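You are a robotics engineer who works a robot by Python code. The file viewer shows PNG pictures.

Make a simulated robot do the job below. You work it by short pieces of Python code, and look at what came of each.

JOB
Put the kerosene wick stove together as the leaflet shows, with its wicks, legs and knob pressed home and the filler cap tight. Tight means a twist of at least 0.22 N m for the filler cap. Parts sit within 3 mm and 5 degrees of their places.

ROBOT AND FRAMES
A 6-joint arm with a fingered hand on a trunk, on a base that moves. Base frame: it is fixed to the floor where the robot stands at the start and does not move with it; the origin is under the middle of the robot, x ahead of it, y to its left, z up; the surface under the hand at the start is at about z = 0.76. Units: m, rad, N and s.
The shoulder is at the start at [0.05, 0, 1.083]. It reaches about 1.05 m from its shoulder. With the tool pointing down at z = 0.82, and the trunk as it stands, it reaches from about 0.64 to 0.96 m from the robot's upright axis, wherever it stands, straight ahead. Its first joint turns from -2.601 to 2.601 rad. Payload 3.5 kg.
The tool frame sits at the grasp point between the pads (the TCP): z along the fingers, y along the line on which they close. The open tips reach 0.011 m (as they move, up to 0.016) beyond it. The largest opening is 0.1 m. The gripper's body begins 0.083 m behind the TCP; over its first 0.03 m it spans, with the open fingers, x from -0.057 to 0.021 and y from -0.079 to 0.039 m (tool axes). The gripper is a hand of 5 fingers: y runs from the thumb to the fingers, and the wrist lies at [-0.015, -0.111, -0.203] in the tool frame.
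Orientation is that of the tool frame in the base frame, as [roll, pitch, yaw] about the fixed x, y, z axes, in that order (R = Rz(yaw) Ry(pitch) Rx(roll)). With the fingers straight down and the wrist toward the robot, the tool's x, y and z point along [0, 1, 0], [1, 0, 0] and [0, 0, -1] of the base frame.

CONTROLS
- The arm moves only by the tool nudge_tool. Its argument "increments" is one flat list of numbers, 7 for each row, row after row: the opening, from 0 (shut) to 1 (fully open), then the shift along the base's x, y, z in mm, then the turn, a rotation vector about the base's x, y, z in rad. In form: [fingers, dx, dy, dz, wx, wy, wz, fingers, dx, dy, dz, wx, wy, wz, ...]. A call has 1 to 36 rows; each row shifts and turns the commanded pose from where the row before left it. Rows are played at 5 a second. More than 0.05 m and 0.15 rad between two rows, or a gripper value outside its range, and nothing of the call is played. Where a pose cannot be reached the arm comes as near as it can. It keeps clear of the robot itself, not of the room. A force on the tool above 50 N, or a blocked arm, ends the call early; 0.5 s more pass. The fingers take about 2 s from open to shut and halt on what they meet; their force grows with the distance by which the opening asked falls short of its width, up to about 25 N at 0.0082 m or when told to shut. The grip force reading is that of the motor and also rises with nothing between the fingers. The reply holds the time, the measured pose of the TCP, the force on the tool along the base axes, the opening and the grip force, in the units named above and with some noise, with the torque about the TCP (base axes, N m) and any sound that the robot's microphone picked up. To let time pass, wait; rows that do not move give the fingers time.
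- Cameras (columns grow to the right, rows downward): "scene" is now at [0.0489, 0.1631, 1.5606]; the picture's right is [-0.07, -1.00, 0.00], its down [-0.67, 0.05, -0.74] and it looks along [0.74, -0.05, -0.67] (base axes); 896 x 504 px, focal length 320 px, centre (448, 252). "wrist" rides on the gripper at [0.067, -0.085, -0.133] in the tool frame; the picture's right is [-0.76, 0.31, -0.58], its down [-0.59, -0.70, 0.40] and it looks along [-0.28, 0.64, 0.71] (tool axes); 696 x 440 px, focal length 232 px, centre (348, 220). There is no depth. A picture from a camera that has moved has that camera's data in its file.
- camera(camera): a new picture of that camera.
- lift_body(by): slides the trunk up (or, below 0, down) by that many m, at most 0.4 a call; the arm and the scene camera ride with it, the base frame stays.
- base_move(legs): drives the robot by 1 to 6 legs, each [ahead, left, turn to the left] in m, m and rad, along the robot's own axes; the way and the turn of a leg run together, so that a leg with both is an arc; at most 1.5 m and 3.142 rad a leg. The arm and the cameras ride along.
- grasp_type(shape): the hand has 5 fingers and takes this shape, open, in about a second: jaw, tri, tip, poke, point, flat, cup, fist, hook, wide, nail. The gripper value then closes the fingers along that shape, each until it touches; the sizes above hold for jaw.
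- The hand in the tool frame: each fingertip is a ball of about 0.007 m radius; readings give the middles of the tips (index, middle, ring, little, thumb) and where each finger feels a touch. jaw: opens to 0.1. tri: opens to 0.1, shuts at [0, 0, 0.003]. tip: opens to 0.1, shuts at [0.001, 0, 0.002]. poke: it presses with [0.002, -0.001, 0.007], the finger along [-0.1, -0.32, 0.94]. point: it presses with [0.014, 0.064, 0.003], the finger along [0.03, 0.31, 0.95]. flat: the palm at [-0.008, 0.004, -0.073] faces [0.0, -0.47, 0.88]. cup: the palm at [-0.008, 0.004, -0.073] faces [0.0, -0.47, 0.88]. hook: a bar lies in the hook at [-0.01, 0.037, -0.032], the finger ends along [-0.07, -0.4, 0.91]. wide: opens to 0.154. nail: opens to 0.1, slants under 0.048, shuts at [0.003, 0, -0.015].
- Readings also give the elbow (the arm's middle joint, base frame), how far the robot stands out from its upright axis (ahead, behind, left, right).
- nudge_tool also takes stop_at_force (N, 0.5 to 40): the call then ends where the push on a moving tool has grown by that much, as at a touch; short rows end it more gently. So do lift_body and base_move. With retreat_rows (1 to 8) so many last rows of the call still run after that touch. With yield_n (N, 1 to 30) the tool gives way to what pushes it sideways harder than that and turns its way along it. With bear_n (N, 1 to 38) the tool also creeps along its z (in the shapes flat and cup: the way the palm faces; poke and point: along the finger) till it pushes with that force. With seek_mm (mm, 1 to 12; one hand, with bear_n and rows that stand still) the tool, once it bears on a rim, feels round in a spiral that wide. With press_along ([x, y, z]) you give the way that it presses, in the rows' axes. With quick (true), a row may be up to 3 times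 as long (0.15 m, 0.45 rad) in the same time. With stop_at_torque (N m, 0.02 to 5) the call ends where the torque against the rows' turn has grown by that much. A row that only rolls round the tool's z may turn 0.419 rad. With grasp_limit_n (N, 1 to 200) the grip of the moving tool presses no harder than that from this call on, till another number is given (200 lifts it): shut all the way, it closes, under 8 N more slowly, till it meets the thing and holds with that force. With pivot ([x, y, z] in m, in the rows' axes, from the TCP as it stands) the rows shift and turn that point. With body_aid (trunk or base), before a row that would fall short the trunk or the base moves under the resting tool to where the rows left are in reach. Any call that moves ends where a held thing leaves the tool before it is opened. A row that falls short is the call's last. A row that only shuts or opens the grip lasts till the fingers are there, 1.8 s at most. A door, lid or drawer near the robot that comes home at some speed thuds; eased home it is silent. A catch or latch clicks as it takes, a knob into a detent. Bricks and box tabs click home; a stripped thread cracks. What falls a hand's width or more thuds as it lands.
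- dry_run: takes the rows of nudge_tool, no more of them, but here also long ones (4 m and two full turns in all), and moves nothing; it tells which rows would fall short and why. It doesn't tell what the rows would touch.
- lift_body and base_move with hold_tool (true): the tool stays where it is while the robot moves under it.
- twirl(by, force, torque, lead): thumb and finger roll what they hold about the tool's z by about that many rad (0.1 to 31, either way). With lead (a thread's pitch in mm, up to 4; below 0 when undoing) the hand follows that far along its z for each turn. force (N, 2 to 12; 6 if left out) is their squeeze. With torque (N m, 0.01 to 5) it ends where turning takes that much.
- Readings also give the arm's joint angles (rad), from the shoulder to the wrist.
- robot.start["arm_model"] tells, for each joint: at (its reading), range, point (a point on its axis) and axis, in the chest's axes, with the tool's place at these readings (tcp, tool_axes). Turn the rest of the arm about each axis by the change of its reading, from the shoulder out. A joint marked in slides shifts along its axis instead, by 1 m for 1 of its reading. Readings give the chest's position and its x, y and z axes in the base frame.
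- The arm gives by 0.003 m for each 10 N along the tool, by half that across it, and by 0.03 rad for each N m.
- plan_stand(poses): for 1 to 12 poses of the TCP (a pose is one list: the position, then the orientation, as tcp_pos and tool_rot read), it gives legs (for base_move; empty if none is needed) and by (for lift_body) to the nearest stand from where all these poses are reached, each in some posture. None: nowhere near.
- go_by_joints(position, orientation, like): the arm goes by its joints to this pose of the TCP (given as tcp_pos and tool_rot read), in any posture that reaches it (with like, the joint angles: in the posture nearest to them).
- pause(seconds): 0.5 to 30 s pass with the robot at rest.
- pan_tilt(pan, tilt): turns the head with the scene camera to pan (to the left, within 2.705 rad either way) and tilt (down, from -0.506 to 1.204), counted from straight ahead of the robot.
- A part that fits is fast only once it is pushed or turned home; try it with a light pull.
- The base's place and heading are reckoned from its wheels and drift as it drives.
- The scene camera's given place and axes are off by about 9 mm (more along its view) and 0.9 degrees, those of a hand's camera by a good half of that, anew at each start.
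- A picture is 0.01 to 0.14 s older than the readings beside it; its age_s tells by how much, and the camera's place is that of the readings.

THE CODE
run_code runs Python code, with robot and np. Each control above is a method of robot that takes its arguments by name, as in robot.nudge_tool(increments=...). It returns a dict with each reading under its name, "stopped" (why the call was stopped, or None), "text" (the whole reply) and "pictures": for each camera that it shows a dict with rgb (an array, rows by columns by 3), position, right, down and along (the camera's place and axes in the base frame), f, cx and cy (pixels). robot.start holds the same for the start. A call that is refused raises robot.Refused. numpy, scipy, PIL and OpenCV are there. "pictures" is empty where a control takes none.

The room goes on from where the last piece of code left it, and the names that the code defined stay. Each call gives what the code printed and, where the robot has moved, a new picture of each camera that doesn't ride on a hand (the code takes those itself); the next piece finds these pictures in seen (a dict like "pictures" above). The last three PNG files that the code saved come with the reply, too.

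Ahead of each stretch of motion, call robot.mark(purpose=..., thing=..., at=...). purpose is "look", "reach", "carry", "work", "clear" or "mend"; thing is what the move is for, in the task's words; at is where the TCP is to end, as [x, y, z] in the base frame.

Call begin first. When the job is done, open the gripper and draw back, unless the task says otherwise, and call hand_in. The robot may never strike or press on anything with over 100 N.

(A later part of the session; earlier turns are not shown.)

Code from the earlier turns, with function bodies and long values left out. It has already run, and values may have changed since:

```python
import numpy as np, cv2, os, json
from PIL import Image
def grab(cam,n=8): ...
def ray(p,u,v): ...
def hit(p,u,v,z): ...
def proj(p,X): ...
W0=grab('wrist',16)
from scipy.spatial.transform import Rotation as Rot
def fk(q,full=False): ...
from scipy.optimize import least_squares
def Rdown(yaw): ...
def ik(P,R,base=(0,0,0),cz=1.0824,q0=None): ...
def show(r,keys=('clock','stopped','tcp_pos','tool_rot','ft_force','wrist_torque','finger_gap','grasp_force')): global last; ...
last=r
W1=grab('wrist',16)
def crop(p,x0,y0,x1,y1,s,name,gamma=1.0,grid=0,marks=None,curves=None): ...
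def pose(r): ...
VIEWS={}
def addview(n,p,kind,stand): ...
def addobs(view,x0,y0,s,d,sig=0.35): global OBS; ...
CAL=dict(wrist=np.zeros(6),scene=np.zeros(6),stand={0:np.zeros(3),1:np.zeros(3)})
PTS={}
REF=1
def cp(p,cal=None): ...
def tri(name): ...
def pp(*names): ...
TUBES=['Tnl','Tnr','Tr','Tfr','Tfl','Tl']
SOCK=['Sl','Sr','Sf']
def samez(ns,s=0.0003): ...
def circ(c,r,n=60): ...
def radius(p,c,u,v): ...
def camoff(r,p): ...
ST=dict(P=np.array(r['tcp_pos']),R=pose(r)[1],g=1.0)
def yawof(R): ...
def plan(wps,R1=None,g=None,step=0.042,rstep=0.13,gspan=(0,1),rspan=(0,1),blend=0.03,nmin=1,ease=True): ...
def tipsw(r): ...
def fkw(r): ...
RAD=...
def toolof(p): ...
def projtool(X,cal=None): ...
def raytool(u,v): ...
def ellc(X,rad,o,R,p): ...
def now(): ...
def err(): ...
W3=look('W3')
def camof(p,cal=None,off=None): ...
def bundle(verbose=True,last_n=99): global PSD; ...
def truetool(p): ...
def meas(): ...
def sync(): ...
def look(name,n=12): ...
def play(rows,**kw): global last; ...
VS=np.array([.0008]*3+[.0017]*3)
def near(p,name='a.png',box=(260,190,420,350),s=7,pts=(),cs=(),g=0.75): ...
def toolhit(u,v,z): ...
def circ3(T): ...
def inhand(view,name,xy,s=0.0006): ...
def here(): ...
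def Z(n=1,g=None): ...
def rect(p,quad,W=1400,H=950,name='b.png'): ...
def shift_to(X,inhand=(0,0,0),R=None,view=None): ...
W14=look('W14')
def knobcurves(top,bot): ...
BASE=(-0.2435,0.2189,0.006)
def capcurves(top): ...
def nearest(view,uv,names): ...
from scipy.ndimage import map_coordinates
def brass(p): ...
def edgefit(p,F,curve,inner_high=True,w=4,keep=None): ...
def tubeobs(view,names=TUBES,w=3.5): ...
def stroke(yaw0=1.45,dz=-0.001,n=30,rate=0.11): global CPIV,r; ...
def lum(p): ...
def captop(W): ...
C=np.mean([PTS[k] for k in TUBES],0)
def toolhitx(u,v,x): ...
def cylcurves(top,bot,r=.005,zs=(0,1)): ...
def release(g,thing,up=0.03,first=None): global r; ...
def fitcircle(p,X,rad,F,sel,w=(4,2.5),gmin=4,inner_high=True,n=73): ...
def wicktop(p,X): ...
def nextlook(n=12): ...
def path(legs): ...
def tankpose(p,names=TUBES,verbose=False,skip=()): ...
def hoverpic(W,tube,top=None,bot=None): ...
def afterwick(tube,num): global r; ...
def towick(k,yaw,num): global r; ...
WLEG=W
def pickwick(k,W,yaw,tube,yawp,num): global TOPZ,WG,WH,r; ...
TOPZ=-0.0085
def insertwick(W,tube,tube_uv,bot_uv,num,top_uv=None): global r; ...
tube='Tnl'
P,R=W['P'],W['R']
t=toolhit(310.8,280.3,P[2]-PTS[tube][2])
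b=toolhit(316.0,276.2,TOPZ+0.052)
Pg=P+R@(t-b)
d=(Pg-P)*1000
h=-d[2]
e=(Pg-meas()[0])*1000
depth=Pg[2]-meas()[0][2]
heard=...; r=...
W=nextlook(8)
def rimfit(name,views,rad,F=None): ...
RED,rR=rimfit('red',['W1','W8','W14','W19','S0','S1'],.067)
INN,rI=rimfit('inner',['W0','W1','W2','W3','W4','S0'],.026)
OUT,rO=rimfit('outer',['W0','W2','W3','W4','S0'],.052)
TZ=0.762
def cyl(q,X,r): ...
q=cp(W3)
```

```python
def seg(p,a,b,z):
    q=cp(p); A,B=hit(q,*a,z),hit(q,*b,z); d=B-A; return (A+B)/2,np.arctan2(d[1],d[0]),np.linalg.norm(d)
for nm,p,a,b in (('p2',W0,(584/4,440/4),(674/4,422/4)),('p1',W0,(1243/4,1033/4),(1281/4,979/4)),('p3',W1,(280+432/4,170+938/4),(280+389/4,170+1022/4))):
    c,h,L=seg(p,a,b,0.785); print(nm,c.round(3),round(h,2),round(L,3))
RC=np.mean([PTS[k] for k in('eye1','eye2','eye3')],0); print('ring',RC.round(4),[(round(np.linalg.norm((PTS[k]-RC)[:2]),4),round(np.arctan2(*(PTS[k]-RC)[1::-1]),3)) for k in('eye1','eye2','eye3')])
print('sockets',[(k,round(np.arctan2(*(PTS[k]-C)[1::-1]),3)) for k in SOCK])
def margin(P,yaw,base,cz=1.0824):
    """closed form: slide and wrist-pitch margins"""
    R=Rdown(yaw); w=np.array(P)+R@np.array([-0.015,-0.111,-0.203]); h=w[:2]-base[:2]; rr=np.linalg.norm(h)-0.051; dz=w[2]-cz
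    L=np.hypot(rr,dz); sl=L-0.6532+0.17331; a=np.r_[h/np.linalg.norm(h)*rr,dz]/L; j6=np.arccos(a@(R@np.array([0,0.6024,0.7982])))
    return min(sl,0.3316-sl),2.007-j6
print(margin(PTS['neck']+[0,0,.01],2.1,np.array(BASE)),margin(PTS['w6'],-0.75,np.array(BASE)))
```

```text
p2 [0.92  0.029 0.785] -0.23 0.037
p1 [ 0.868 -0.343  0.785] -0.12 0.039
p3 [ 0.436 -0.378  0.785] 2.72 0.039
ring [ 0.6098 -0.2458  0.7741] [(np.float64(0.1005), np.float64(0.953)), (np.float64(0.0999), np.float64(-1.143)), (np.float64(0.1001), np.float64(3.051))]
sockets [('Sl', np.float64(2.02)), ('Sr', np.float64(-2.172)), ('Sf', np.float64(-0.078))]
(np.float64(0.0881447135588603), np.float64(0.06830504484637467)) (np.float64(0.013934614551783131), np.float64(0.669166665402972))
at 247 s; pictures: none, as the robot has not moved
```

```python
def margR(P,R,base,cz=1.0824):
    w=np.array(P)+R@np.array([-0.015,-0.111,-0.203]); h=w[:2]-base[:2]; rr=np.linalg.norm(h)-0.051; dz=w[2]-cz
    L=np.hypot(rr,dz); sl=L-0.6532+0.17331; a=np.r_[h/np.linalg.norm(h)*rr,dz]/L; j6=np.arccos(a@(R@np.array([0,0.6024,0.7982])))
    return min(sl,0.3316-sl,(2.007-j6)*0.2)
def yaws(P,base,zs,cz=1.0824,m=0.012):
    b=np.arctan2(P[1]-base[1],P[0]-base[0]); return [round(float(y),1) for y in b+np.arange(-2.2,2.21,0.1) if all(margR([P[0],P[1],z],Rdown(y),base,cz)>m for z in zs)]
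def rng(l):
    if not l: return 'none'
    out=[];s=l[0];p=l[0]
    for x in l[1:]:
        if x-p>0.15: out.append((s,p)); s=x
        p=x
    return out+[(s,p)]
PR=dict(p1=([0.868,-0.343],-0.12),p2=([0.92,0.029],-0.23),p3=([0.436,-0.378],-0.42))
SL=[(C[:2]+0.073*np.array([np.cos(a),np.sin(a)]),a) for a in(3.063,0.969,-1.125)]
for base in (np.array([-0.07,-0.02]),np.array([-0.03,-0.08]),np.array([0.0,-0.12])):
    print('base',base)
    for nm,P,zs in (('inner',INN,(.83,.95)),('outer',OUT,(.84,1.0)),('red',RED,(.85,1.03)),('centre',C,(.905,1.04)),('disc',PTS['disck'],(.78,.9)),('L3',PTS['L3'],(.88,.95)),('Sl',PTS['Sl'],(.92,.98)),('Sr',PTS['Sr'],(.92,.98)),('Sf',PTS['Sf'],(.92,.98))):
        print('  ',nm,rng(yaws(P,base,zs)))
    for nm,(P,h) in PR.items(): print('  ',nm,[(round(h+s*1.571,2),[round(margR([*P,.783],Rot.from_rotvec(np.array([np.sin(h),-np.cos(h),0])*l).as_matrix()@Rdown(h+s*1.571),base),3) for l in(0,0.2,0.35,-0.3)]) for s in(1,-1)])
    for P,h in SL: print('   slot',round(h,2),[(round((h+s*1.571+np.pi)%(2*np.pi)-np.pi,2),[round(margR([*P,.975],Rot.from_rotvec(np.array([np.sin(h),-np.cos(h),0])*l).as_matrix()@Rdown(h+s*1.571),base),3) for l in(0,0.3,-0.3)]) for s in(1,-1)])
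```

```text
base [-0.07 -0.02]
   inner [(-1.4, 0.9)]
   outer none
   red [(-1.3, 1.2)]
   centre [(-1.3, -0.4), (0.7, 2.0)]
   disc [(-1.5, 2.5)]
   L3 [(-0.1, 1.3)]
   Sl [(-1.4, -0.4), (0.9, 2.2)]
   Sr [(-1.5, -1.2), (1.4, 1.9)]
   Sf [(-1.6, 2.0)]
   p1 [(1.45, [np.float64(-0.178), np.float64(-0.139), np.float64(-0.112), np.float64(-0.235)]), (-1.69, [np.float64(-0.103), np.float64(-0.064), np.float64(-0.037), np.float64(-0.163)])]
   p2 [(1.34, [np.float64(-0.124), np.float64(-0.084), np.float64(-0.056), np.float64(-0.183)]), (-1.8, [np.float64(-0.156), np.float64(-0.12), np.float64(-0.095), np.float64(-0.212)])]
   p3 [(1.15, [np.float64(0.071), np.float64(0.099), np.float64(0.078), np.float64(0.029)]), (-1.99, [np.float64(0.071), np.float64(0.033), np.float64(0.007), np.float64(0.068)])]
   slot 3.06 [(-1.65, [np.float64(-0.007), np.float64(-0.044), np.float64(0.03)]), (1.49, [np.float64(0.032), np.float64(0.04), np.float64(-0.028)])]
   slot 0.97 [(2.54, [np.float64(-0.019), np.float64(0.013), np.float64(-0.052)]), (-0.6, [np.float64(0.102), np.float64(0.049), np.float64(0.076)])]
   slot -1.12 [(0.45, [np.float64(0.034), np.float64(0.015), np.float64(0.055)]), (-2.7, [np.float64(-0.065), np.float64(-0.053), np.float64(-0.078)])]
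base [-0.03 -0.08]
   inner [(-1.7, 1.4)]
   outer [(-1.1, 0.4)]
   red [(-1.4, 1.6)]
   centre [(-1.2, -0.5), (1.0, 2.0)]
   disc [(-1.4, 2.6)]
   L3 [(0.1, 1.2)]
   Sl [(-1.3, -0.4), (1.1, 2.3)]
   Sr [(-1.4, -1.4), (1.7, 2.0)]
   Sf [(-1.5, 2.1)]
   p1 [(1.45, [np.float64(-0.117), np.float64(-0.078), np.float64(-0.051), np.float64(-0.176)]), (-1.69, [np.float64(-0.052), np.float64(-0.013), np.float64(0.014), np.float64(-0.113)])]
   p2 [(1.34, [np.float64(-0.082), np.float64(-0.043), np.float64(-0.015), np.float64(-0.141)]), (-1.8, [np.float64(-0.128), np.float64(-0.093), np.float64(-0.069), np.float64(-0.183)])]
   p3 [(1.15, [np.float64(0.072), np.float64(0.034), np.float64(0.008), np.float64(0.035)]), (-1.99, [np.float64(0.011), np.float64(-0.026), np.float64(-0.051), np.float64(0.063)])]
   slot 3.06 [(-1.65, [np.float64(-0.02), np.float64(-0.055), np.float64(0.014)]), (1.49, [np.float64(0.003), np.float64(0.053), np.float64(-0.054)])]
   slot 0.97 [(2.54, [np.float64(-0.01), np.float64(0.025), np.float64(-0.045)]), (-0.6, [np.float64(0.097), np.float64(0.041), np.float64(0.063)])]
   slot -1.12 [(0.45, [np.float64(0.003), np.float64(-0.009), np.float64(0.018)]), (-2.7, [np.float64(-0.068), np.float64(-0.061), np.float64(-0.077)])]
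base [ 0.   -0.12]
   inner [(-1.9, 1.7)]
   outer [(-1.3, 0.9)]
   red [(-1.6, 1.8)]
   centre [(-1.1, -0.5), (1.3, 2.1)]
   disc [(-1.3, 2.7)]
   L3 [(0.3, 1.1)]
   Sl [(-1.1, -0.3), (1.3, 2.4)]
   Sr [(1.9, 2.1)]
   Sf [(-1.4, 2.2)]
   p1 [(1.45, [np.float64(-0.075), np.float64(-0.036), np.float64(-0.008), np.float64(-0.133)]), (-1.69, [np.float64(-0.017), np.float64(0.022), np.float64(0.049), np.float64(-0.077)])]
   p2 [(1.34, [np.float64(-0.053), np.float64(-0.014), np.float64(0.013), np.float64(-0.111)]), (-1.8, [np.float64(-0.109), np.float64(-0.075), np.float64(-0.052), np.float64(-0.163)])]
   p3 [(1.15, [np.float64(0.024), np.float64(-0.014), np.float64(-0.04), np.float64(0.039)]), (-1.99, [np.float64(-0.029), np.float64(-0.066), np.float64(-0.091), np.float64(0.031)])]
   slot 3.06 [(-1.65, [np.float64(-0.029), np.float64(-0.062), np.float64(0.003)]), (1.49, [np.float64(-0.014), np.float64(0.038), np.float64(-0.069)])]
   slot 0.97 [(2.54, [np.float64(-0.003), np.float64(0.033), np.float64(-0.04)]), (-0.6, [np.float64(0.096), np.float64(0.038), np.float64(0.053)])]
   slot -1.12 [(0.45, [np.float64(-0.016), np.float64(-0.023), np.float64(-0.006)]), (-2.7, [np.float64(-0.07), np.float64(-0.066), np.float64(-0.076)])]
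at 247 s; pictures: none, as the robot has not moved
```

```python
base=np.array([-0.05,-0.08])
for nm,P,zs in (('outer',OUT,(.84,1.0)),('centre',C,(.905,1.04)),('L3',PTS['L3'],(.88,.95)),('Sl',PTS['Sl'],(.92,.98)),('Sr',PTS['Sr'],(.92,.98))): print(nm,rng(yaws(P,base,zs)))
robot.mark(purpose='reach',thing='inner sleeve',at=[0.808,-0.083,0.83])
sync(); P0=ST['P'].copy()
r=play(plan([P0+[0,0,0.02],P0+[0.03,0,0.05]],Rdown(-0.1),g=0.75,gspan=(0.35,1),step=0.025))
Wa=nextlook(16); SA=grab('scene',12); addview('SA',SA,'scene',1)
crop(Wa,150,130,450,420,4,'a.png',0.8,20,marks=[proj(cp(Wa),PTS[k]+[0,0,.0265]) for k in TUBES])
r=robot.base_move(legs=[[0.193,-0.298,0]]); show(r); print(r['robot x, y, heading'])
STAND=2; CAL['stand'][2]=np.zeros(3); sync()
Wb=nextlook(16); SB=grab('scene',16); addview('SB',SB,'scene',2)
crop(Wb,0,0,696,440,2,'b.png',0.8,50,marks=[proj(cp(Wb),PTS[k]) for k in SOCK+['inner','outer','red','eye1','eye2','eye3','lbr']])
crop(SB,200,170,660,400,3,'c.png',0.8,20,marks=[proj(cp(SB),PTS[k]) for k in SOCK+['inner','outer','red','eye1','eye2','eye3','lbr','L1','L2','L3','disck','Rnr','Rnl']]);
```

```text
outer [(-0.8, 0.1)]
centre [(-1.2, -0.3), (0.8, 2.1)]
L3 [(0.4, 0.9)]
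Sl [(-1.3, -0.1), (0.9, 2.3)]
Sr [(-1.4, -1.2), (1.5, 2.0)]
t=248.4 n=4 P [543.7 174.1 948.7] yaw -0.101 err [ 2.3 -0.1 -0.1] [-0.  2. -1.] F [0.3, -0.6, -0.4] T [0.02, -0.02, -0.01] gap 0.0518 grip 0.0 
a.png origin 150 130 scale 4
clock=251.0 | stopped=None | tcp_pos=[0.741, -0.1002, 0.9493] | tool_rot=[3.141, 0.0, 1.484] | ft_force=[-0.3, -1.3, 0.0] | wrist_torque=[-0.02, 0.03, 0.03] | finger_gap=0.074 | grasp_force=0.1
[-0.0434, -0.0661, 0.019]
b.png origin 0 0 scale 2
c.png origin 200 170 scale 3
at 251 s; pictures: scene, a.png, b.png, c.png
```

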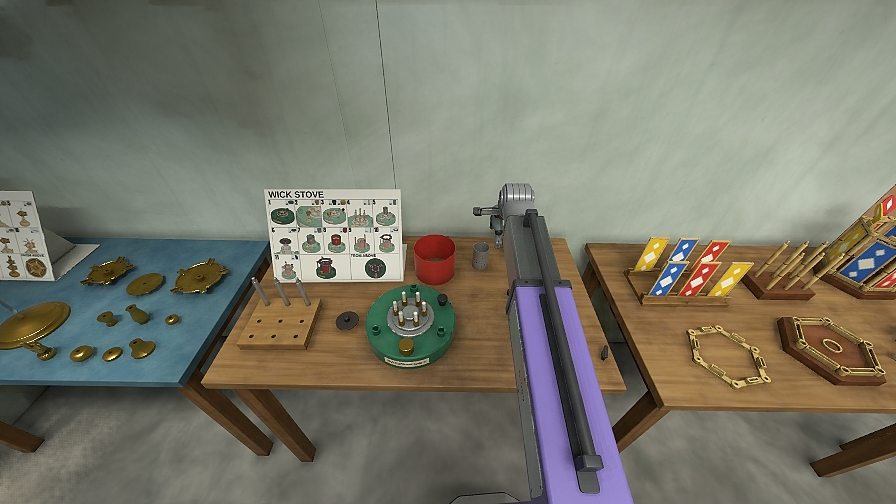

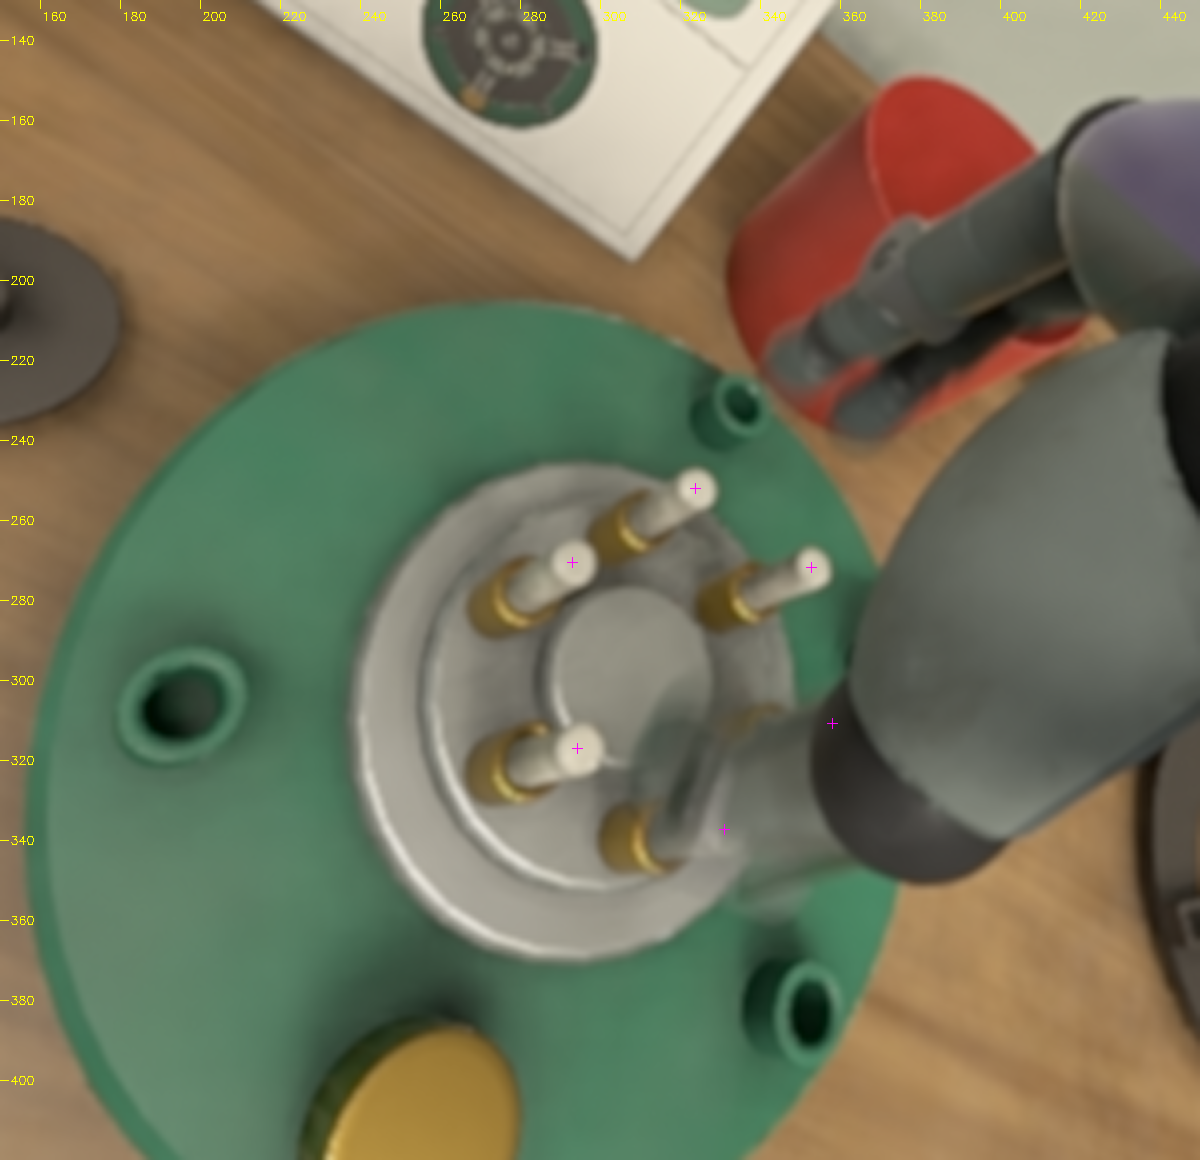

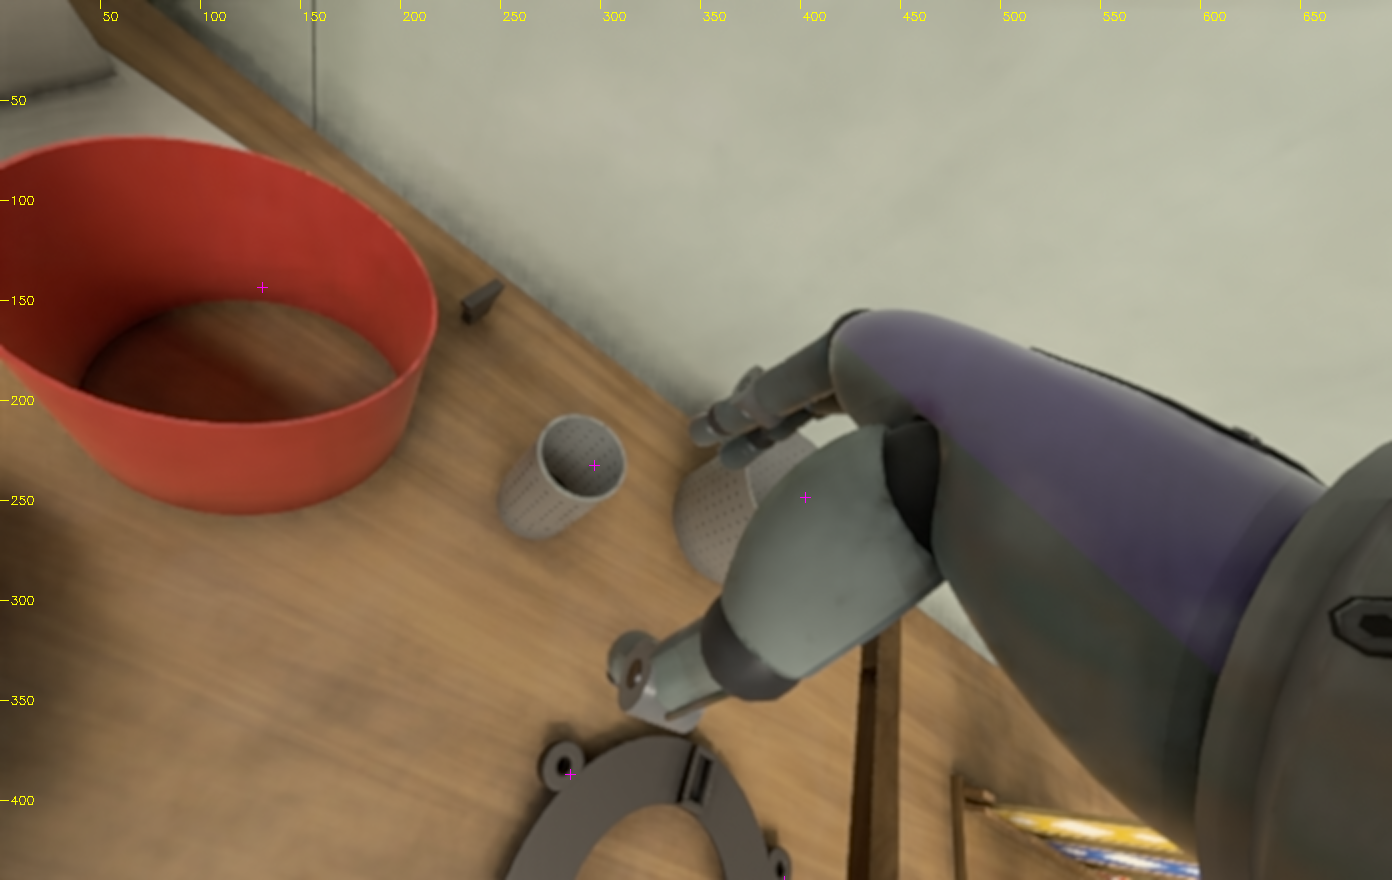

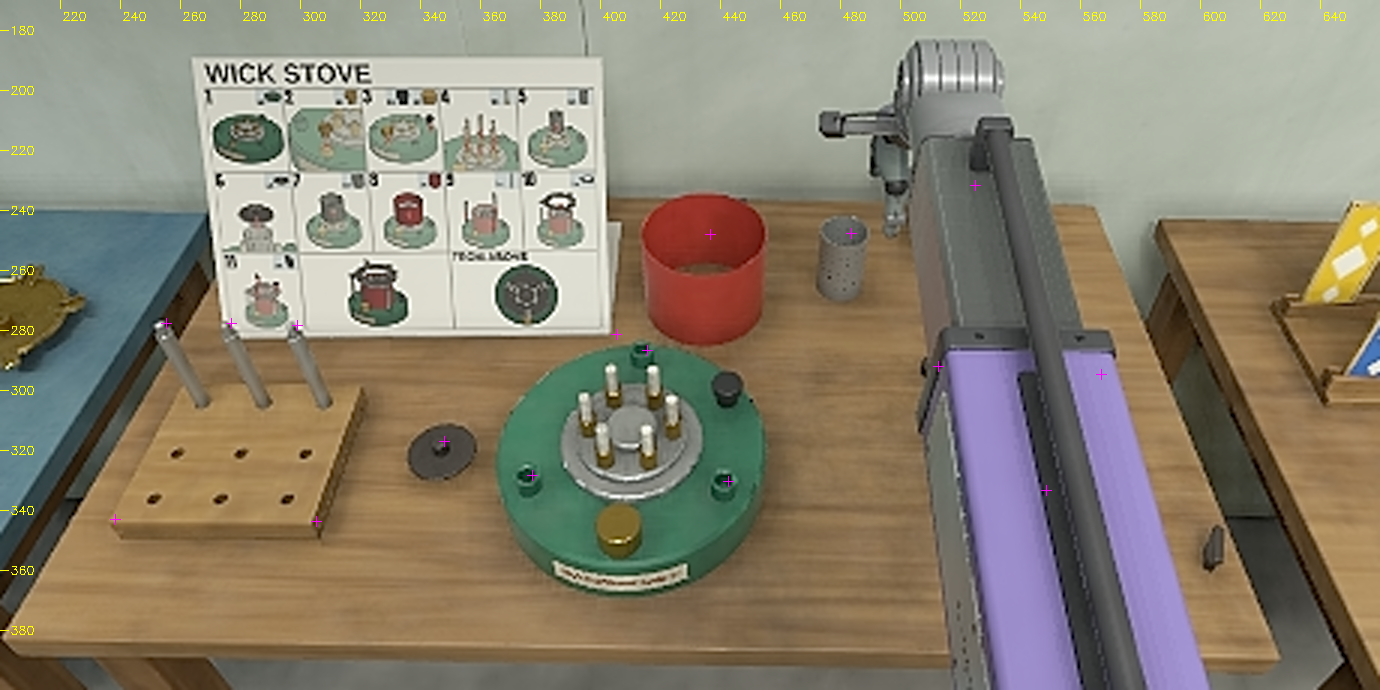

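```python
crop(SB,360,275,460,370,12,'a.png',0.75,10)
crop(SB,230,265,365,355,10,'b.png',0.8,10)
crop(Wb,215,125,410,440,4,'c.png',0.7,10);
```

```text
a.png origin 360 275 scale 12
b.png origin 230 265 scale 10
c.png origin 215 125 scale 4
at 251 s; pictures: a.png, b.png, c.png
```

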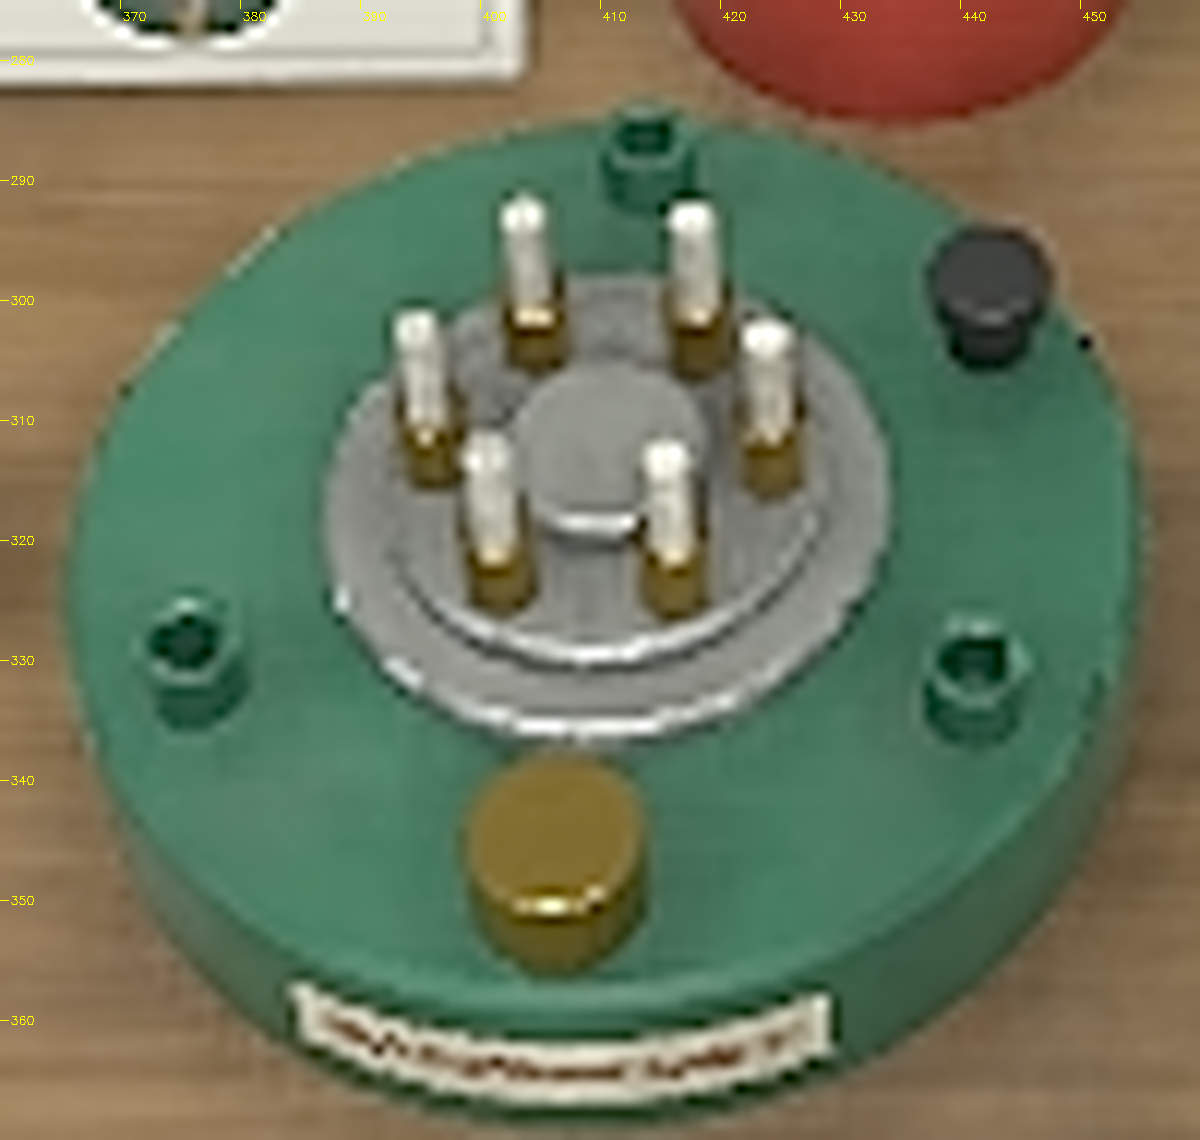

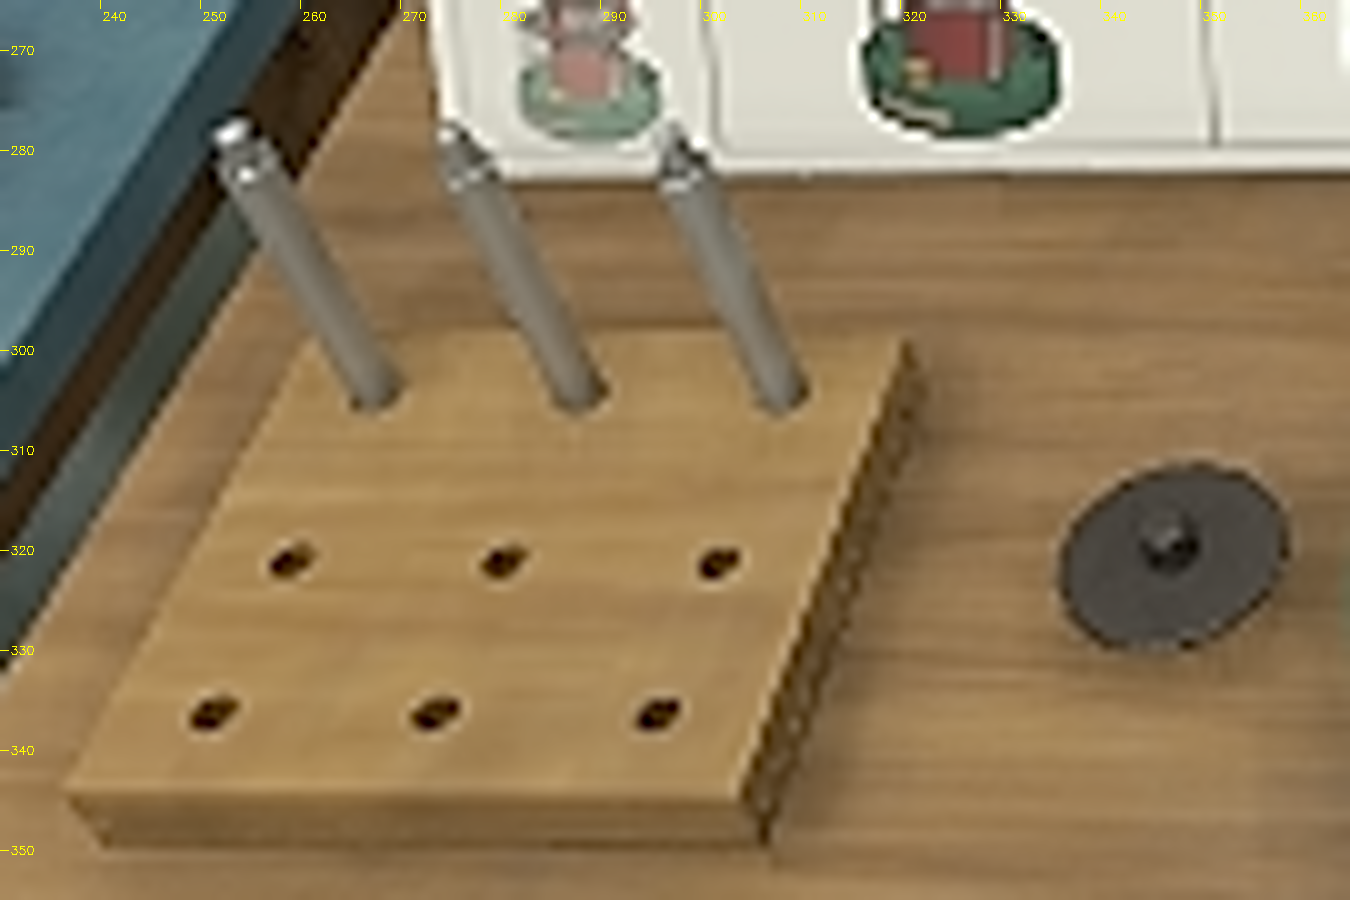

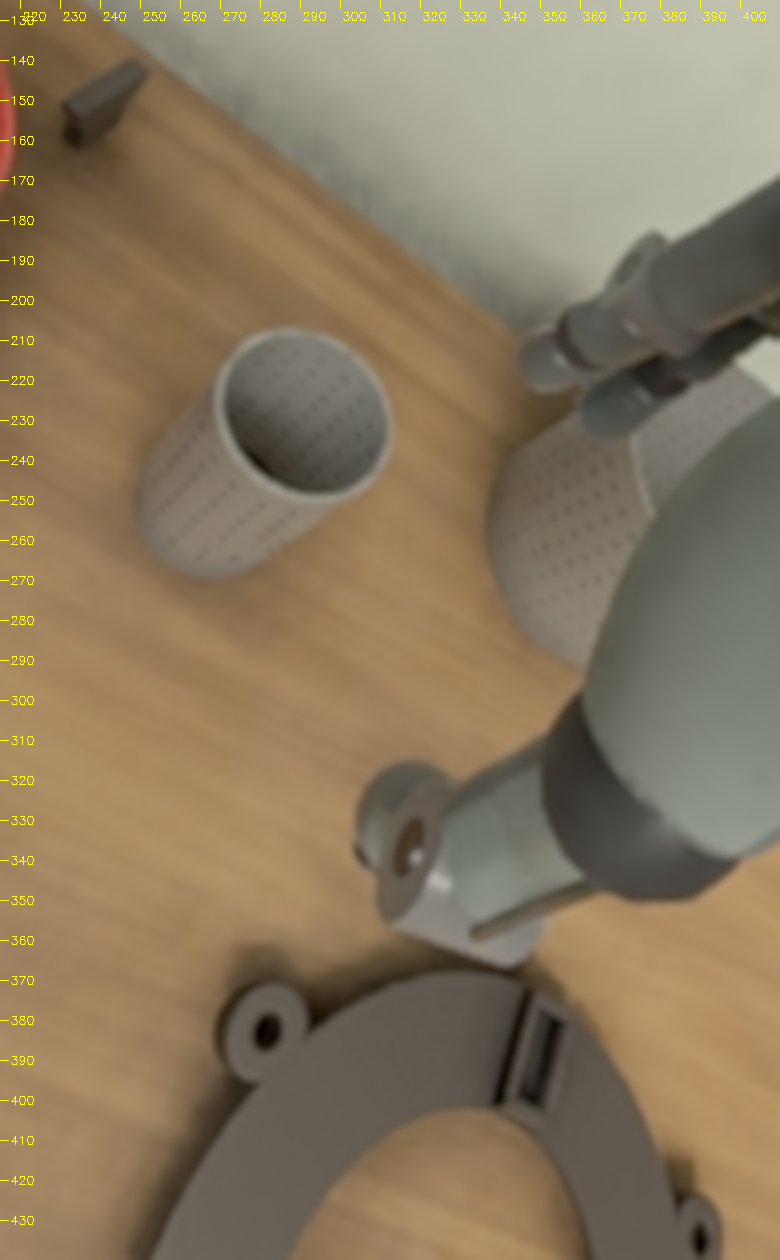

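```python
import inspect
for t in ['Tfl','Tfr','Tl','Tr','Tnl','Tnr']:
    PTS['k'+t]=PTS[t]+[0,0,0.0265]; RAD['k'+t]=0.005
PTS['knobtop']=np.r_[PTS['spin'][:2],0.850]; PTS['captop']=np.r_[PTS['neck'][:2],0.845]
REG={}
def regobs(view,x0,y0,s,d,sig=0.4):
    l=[o for o in REG.get(view,[]) if o[0] not in d]
    REG[view]=l+[(k,x0+X/s,y0+Y/s,sig) for k,(X,Y) in d.items()]
regobs('SB',360,275,12,dict(kTfl=(523,215),kTfr=(691,218),kTl=(416,331),kTr=(765,338),kTnl=(486,453),kTnr=(667,459),Sf=(647,134),Sl=(184,641),Sr=(974,660)))
regobs('SB',360,275,12,dict(knobtop=(989,274),captop=(556,830)),1.0)
regobs('SB',230,265,10,dict(L3=(232,131),L2=(452,130),L1=(673,133),B3=(376,392),B2=(580,392),B1=(782,394),Rnl=(63,792),Rnr=(739,797),Rfr=(908,337),disc=(1175,556),disck=(1170,522)))
regobs('W76',215,125,4,dict(inner=(303,412),eye1=(266,1032),eye2=(699,1239)),0.7)
def register(stand,views):
    def f(x):
        cal=dict(CAL); cal['stand']={**CAL['stand'],stand:x[:3]}; r=[]
        for j,v in enumerate(views):
            p=VIEWS[v]; o,R=camof(p,cal,x[3+6*j:9+6*j]); l=REG[v]
            X=np.array([PTS[a[0]] for a in l]); rad=np.array([RAD.get(a[0],0) for a in l])
            r.append(((ellc(X,rad,o,R,p)-np.array([a[1:3] for a in l]))/np.array([a[3] for a in l])[:,None]).ravel())
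        r.append((x[3:].reshape(-1,6)/VS).ravel()); r.append(x[:3]/[0.01,0.01,0.015])
        return np.concatenate(r)
    s=least_squares(f,np.zeros(3+6*len(views)),x_scale=1e-3,loss='soft_l1',f_scale=2)
    print('stand',(s.x[:3]*1000).round(1),'sd',(np.sqrt(np.diag(np.linalg.inv(s.jac.T@s.jac)))[:3]*1000).round(1)); k=0
    for j,v in enumerate(views):
        l=REG[v]; e=s.fun[k:k+2*len(l)].reshape(-1,2)*np.array([a[3] for a in l])[:,None]; k+=2*len(l)
        print(v,'off',(s.x[3+6*j:9+6*j]*1000).round(1),{a[0]:e[i].round(1).tolist() for i,a in enumerate(l)})
    return s.x
x=register(2,['SB','W76'])
def to2(X,s=x[:3]):
    Rz=Rot.from_euler('z',s[2]).as_matrix(); return Rz.T@(np.array(X)-[s[0],s[1],0])
for k in ['inner','boss','outer','red','disc']: print(k,(to2(PTS[k])*1000).round(1),((to2(PTS[k])-PTS[k])*1000).round(1))
```

```text
stand [-1.7 -0.1 -8.9] sd [0.9 1.4 1.8]
SB off [-0.2  0.1 -0.1  0.2  0.2  0.6] {'kTfl': [0.0, 0.1], 'kTfr': [0.1, 0.2], 'kTl': [0.2, -0.1], 'kTr': [0.1, 0.1], 'kTnl': [-0.0, 0.2], 'kTnr': [-0.1, 0.1], 'Sf': [0.0, 0.2], 'Sl': [0.4, -0.1], 'Sr': [0.2, -0.2], 'knobtop': [-0.0, -0.4], 'captop': [-0.1, 0.3], 'L3': [-0.2, 0.3], 'L2': [-0.3, 0.4], 'L1': [-0.3, 0.4], 'B3': [0.5, -0.2], 'B2': [0.3, -0.0], 'B1': [0.1, -0.2], 'Rnl': [0.1, -0.1], 'Rnr': [-0.1, -0.3], 'Rfr': [-0.2, -0.8], 'disc': [-0.3, 0.0], 'disck': [-0.7, 0.1]}
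W76 off [ 0.2 -0.1 -0.2  0.2 -0.3 -0.4] {'inner': [0.4, 0.2], 'eye1': [-0.1, -0.4], 'eye2': [-0.3, 0.2]}
inner [810.1 -75.1 844.1] [2.4 7.3 0. ]
boss [546.3 155.4 846.9] [0.3 5.  0. ]
outer [ 877.1 -230.   855.9] [3.8 7.9 0. ]
red [784.7  84.1 868.3] [1.  7.1 0. ]
disc [580.7 346.2 769.6] [-1.4  5.3  0. ]
at 251 s; pictures: none, as the robot has not moved
```

```python
print([ (k,np.round(globals()[k],4)) for k in ['C','RED','INN','OUT','NECK'] if k in globals()])
PTS['C']=np.array([0.5463,0.1506,0.8225]); PTS['ring']=np.array([0.6098,-0.2458,0.774])
PTS['p1']=np.array([0.868,-0.343,0.785]); PTS['p2']=np.array([0.920,0.029,0.785]); PTS['p3']=np.array([0.436,-0.378,0.785])
PTS['inner']=np.array([0.8079,-0.0827,0.8443]); PTS['outer']=np.array([0.8732,-0.2385,0.856]); PTS['red']=np.array([0.7845,0.0767,0.8678])
HEAD=dict(p1=-0.12,p2=-0.23,p3=-0.42)
def rebase(stand,s):
    global REF
    Rz=Rot.from_euler('z',s[2]).as_matrix(); t=np.array([s[0],s[1],0])
    for k in PTS: PTS[k]=Rz.T@(PTS[k]-t)
    for k in HEAD: HEAD[k]-=s[2]
    for k,v in CAL['stand'].items():
        if k!=stand: CAL['stand'][k]=np.r_[(Rz.T@(np.array([v[0],v[1],0])-t))[:2],v[2]-s[2]]
    CAL['stand'][stand]=np.zeros(3); REF=stand
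rebase(2,x[:3]); VIEWS['SB']['off']=x[3:9]; VIEWS['W76']['off']=x[9:15]
print(CAL['stand'])
X,rad=rimfit('inner',['W76'],0.0265)
q=cp(Wb)
crop(Wb,150,60,500,420,3,'a.png',0.8,20,curves=[proj(q,circ(PTS['inner'],0.0265)),proj(q,circ(PTS['red'],0.0685)),proj(q,circ(PTS['outer'],0.0535))]);
q=cp(SB)
crop(SB,220,120,680,400,3,'b.png',0.8,20,curves=[proj(q,circ(PTS['inner'],0.0265)),proj(q,circ(PTS['red'],0.0685)),proj(q,circ(PTS['outer'],0.0535)),proj(q,circ(PTS['C'],0.125))]);
Image.fromarray(WLEG['rgb']).resize((1392,880),Image.LANCZOS).save('c.png')
```

```text
[('C', array([0.5463, 0.1506, 0.8585])), ('RED', array([0.7851, 0.0765, 0.8675])), ('INN', array([ 0.8081, -0.083 ,  0.8445])), ('OUT', array([ 0.8731, -0.2389,  0.8562])), ('NECK', array([0.4466, 0.1586, 0.8345]))]
{0: array([0.00023667, 0.00409995, 0.01162405]), 1: array([0.00167228, 0.00010335, 0.00891366]), 2: array([0., 0., 0.])}
inner [ 5.22224159e+08 -1.52880677e+08 -8.37481931e+08] r 91381631.3 res 0.36
a.png origin 150 60 scale 3
b.png origin 220 120 scale 3
at 251 s; pictures: a.png, b.png, c.png
```

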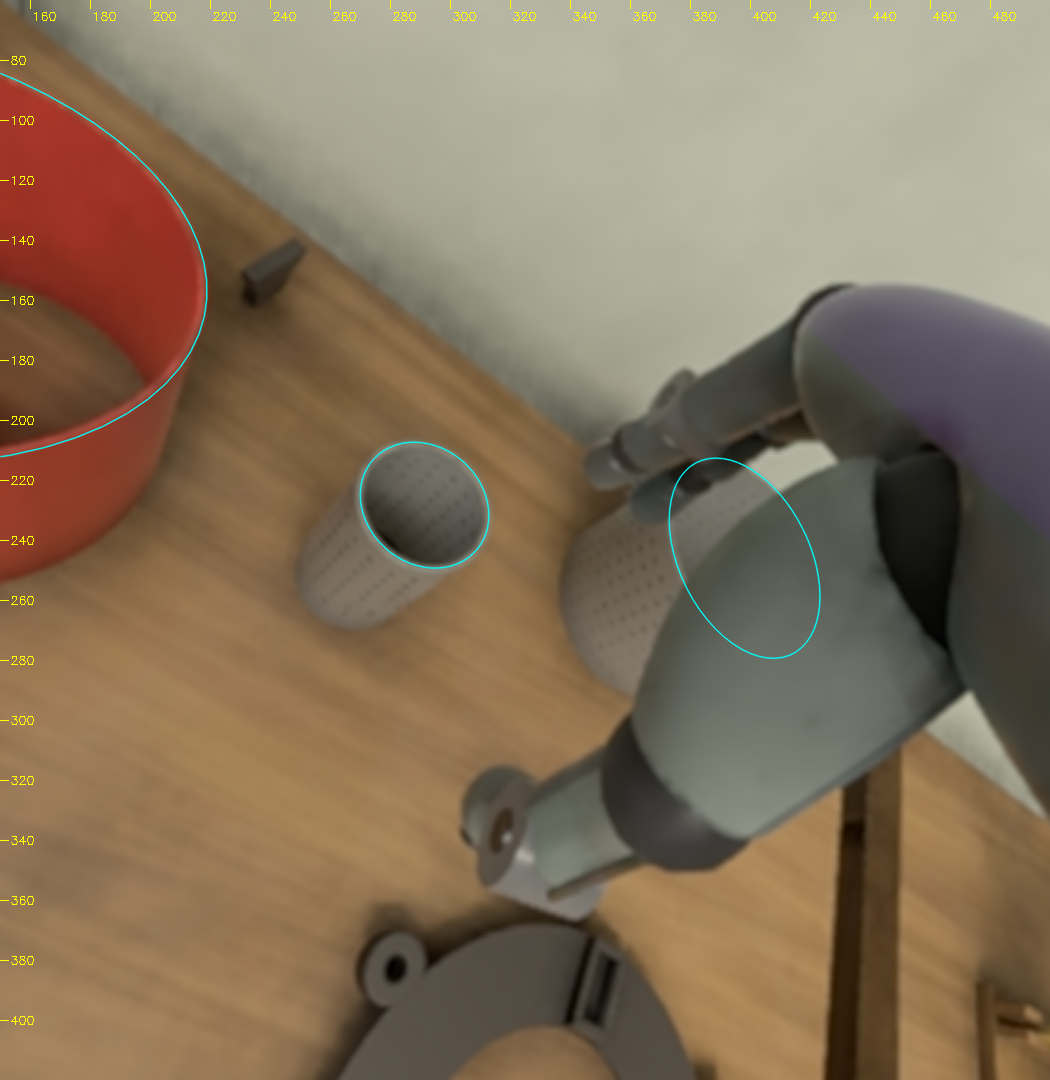

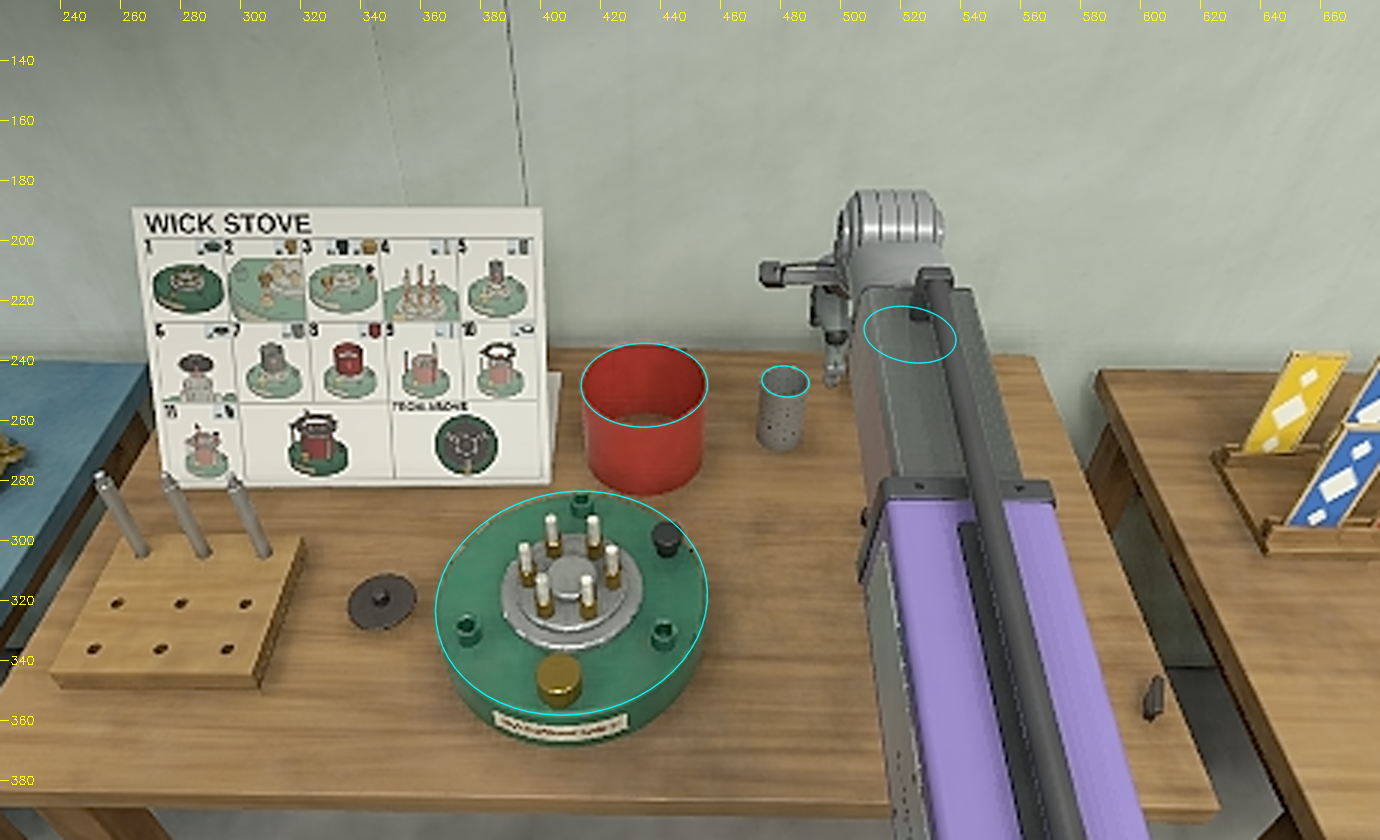

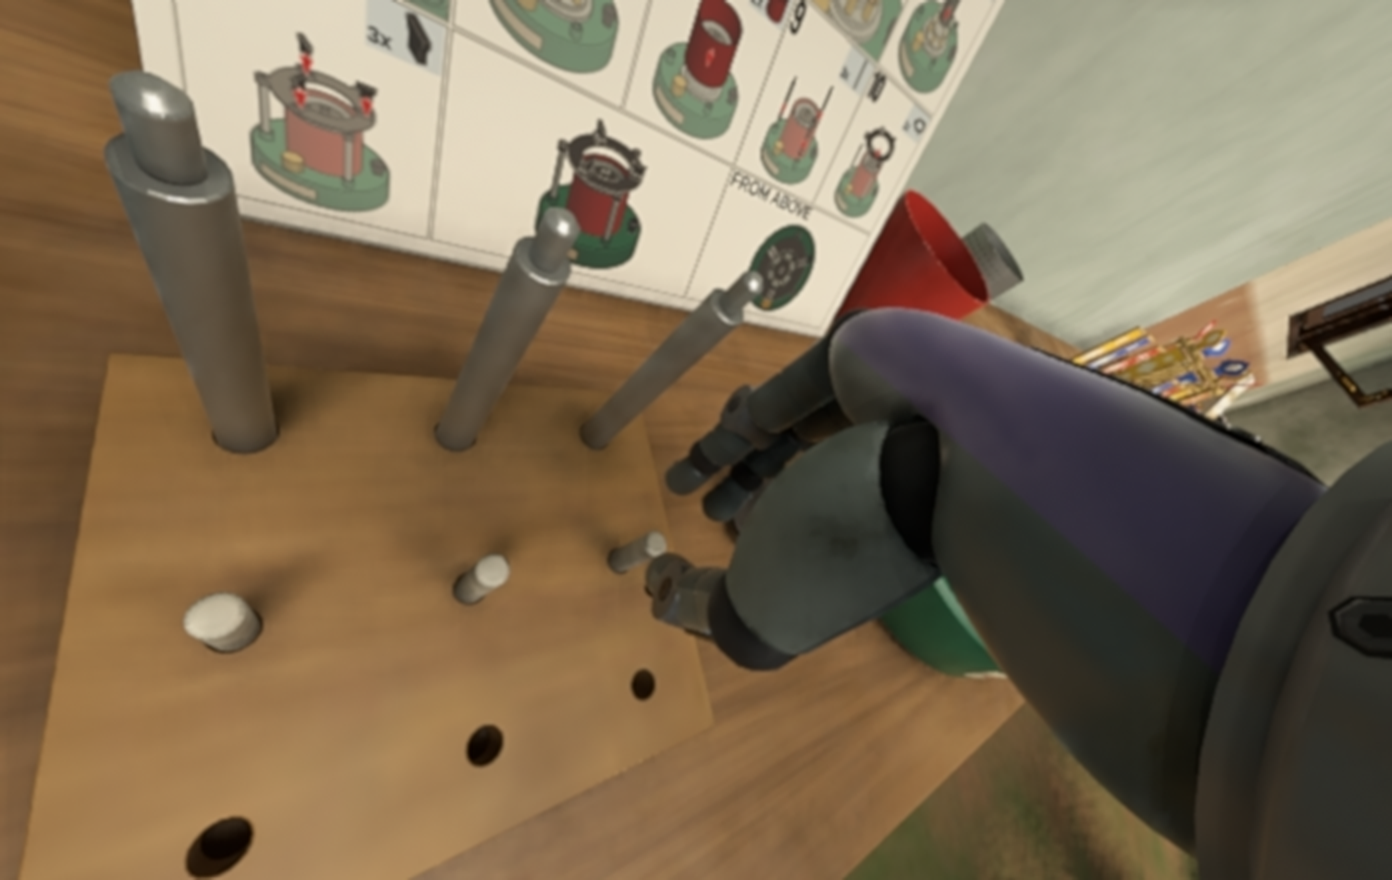

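```python
BASE=np.array(last['robot x, y, heading'])
C=PTS['C']
for k,P,zs in [('inner',PTS['inner'],[0.83,0.97]),('centre',C,[0.90,0.98]),('centre hi',C,[0.89,1.03]),('disc',PTS['disc'],[0.78,0.96]),('outer',PTS['outer'],[0.82,0.98]),('red',PTS['red'],[0.83,1.03]),
   ('L1',PTS['L1'],[0.88,0.96]),('L2',PTS['L2'],[0.88,0.96]),('L3',PTS['L3'],[0.88,0.96]),('Sl',PTS['Sl'],[0.92,0.99]),('Sr',PTS['Sr'],[0.92,0.99]),('Sf',PTS['Sf'],[0.92,0.99])]:
    print(k,(P*1000).round(1),rng(yaws(P,BASE,zs)))
```

```text
inner [810.3 -75.4 844.3] [(-1.5, 1.2)]
centre [546.6 155.6 822.5] [(-1.4, -0.4), (0.9, 2.2)]
centre hi [546.6 155.6 822.5] [(-1.2, -0.4), (0.9, 2.1)]
disc [580.7 346.2 769.6] [(-1.3, 2.5)]
outer [ 877.  -230.6  856. ] [(-0.9, 0.2)]
red [785.5  83.8 867.8] [(-1.3, 1.5)]
L1 [627.8 466.  903.1] [(-0.8, 1.9)]
L2 [631.1 526.4 903.1] [(-0.4, 1.6)]
L3 [633.  585.8 903.1] [(0.2, 1.2)]
Sl [502.4 245.2 838.4] [(-1.2, -0.3), (1.0, 2.3)]
Sr [490.7  72.5 838.6] [(-1.4, -1.3), (1.6, 2.0)]
Sf [645.9 148.7 838.5] [(-1.5, 2.1)]
at 251 s; pictures: none, as the robot has not moved
```

```python
sync()
Rg=Rdown(-0.25); G=np.r_[PTS['inner'][:2],0.8325]-Rg@np.array([-0.001,-0.001,0])
robot.mark(purpose='reach',thing='inner sleeve',at=[float(v) for v in G])
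rows=plan([np.r_[G[:2],0.895],G],R1=Rg,g=0.76,step=0.03,rspan=(0,0.55),blend=0.035)
r=play(rows)
p=nextlook()
near(p,'a.png',(240,150,460,390),5,cs=[('inner',0.0265)]);
```

```text
t=252.8 n=7 P [811.1 -74.8 831.8] yaw -0.251 err [-0.4 -0.1 -0.7] [ 0. -1. -1.] F [-0.3, 0.6, 0.5] T [0.03, -0.02, 0.0] gap 0.074 grip 0.1 
a.png origin 240 150 scale 5
at 253 s; pictures: scene, a.png
```

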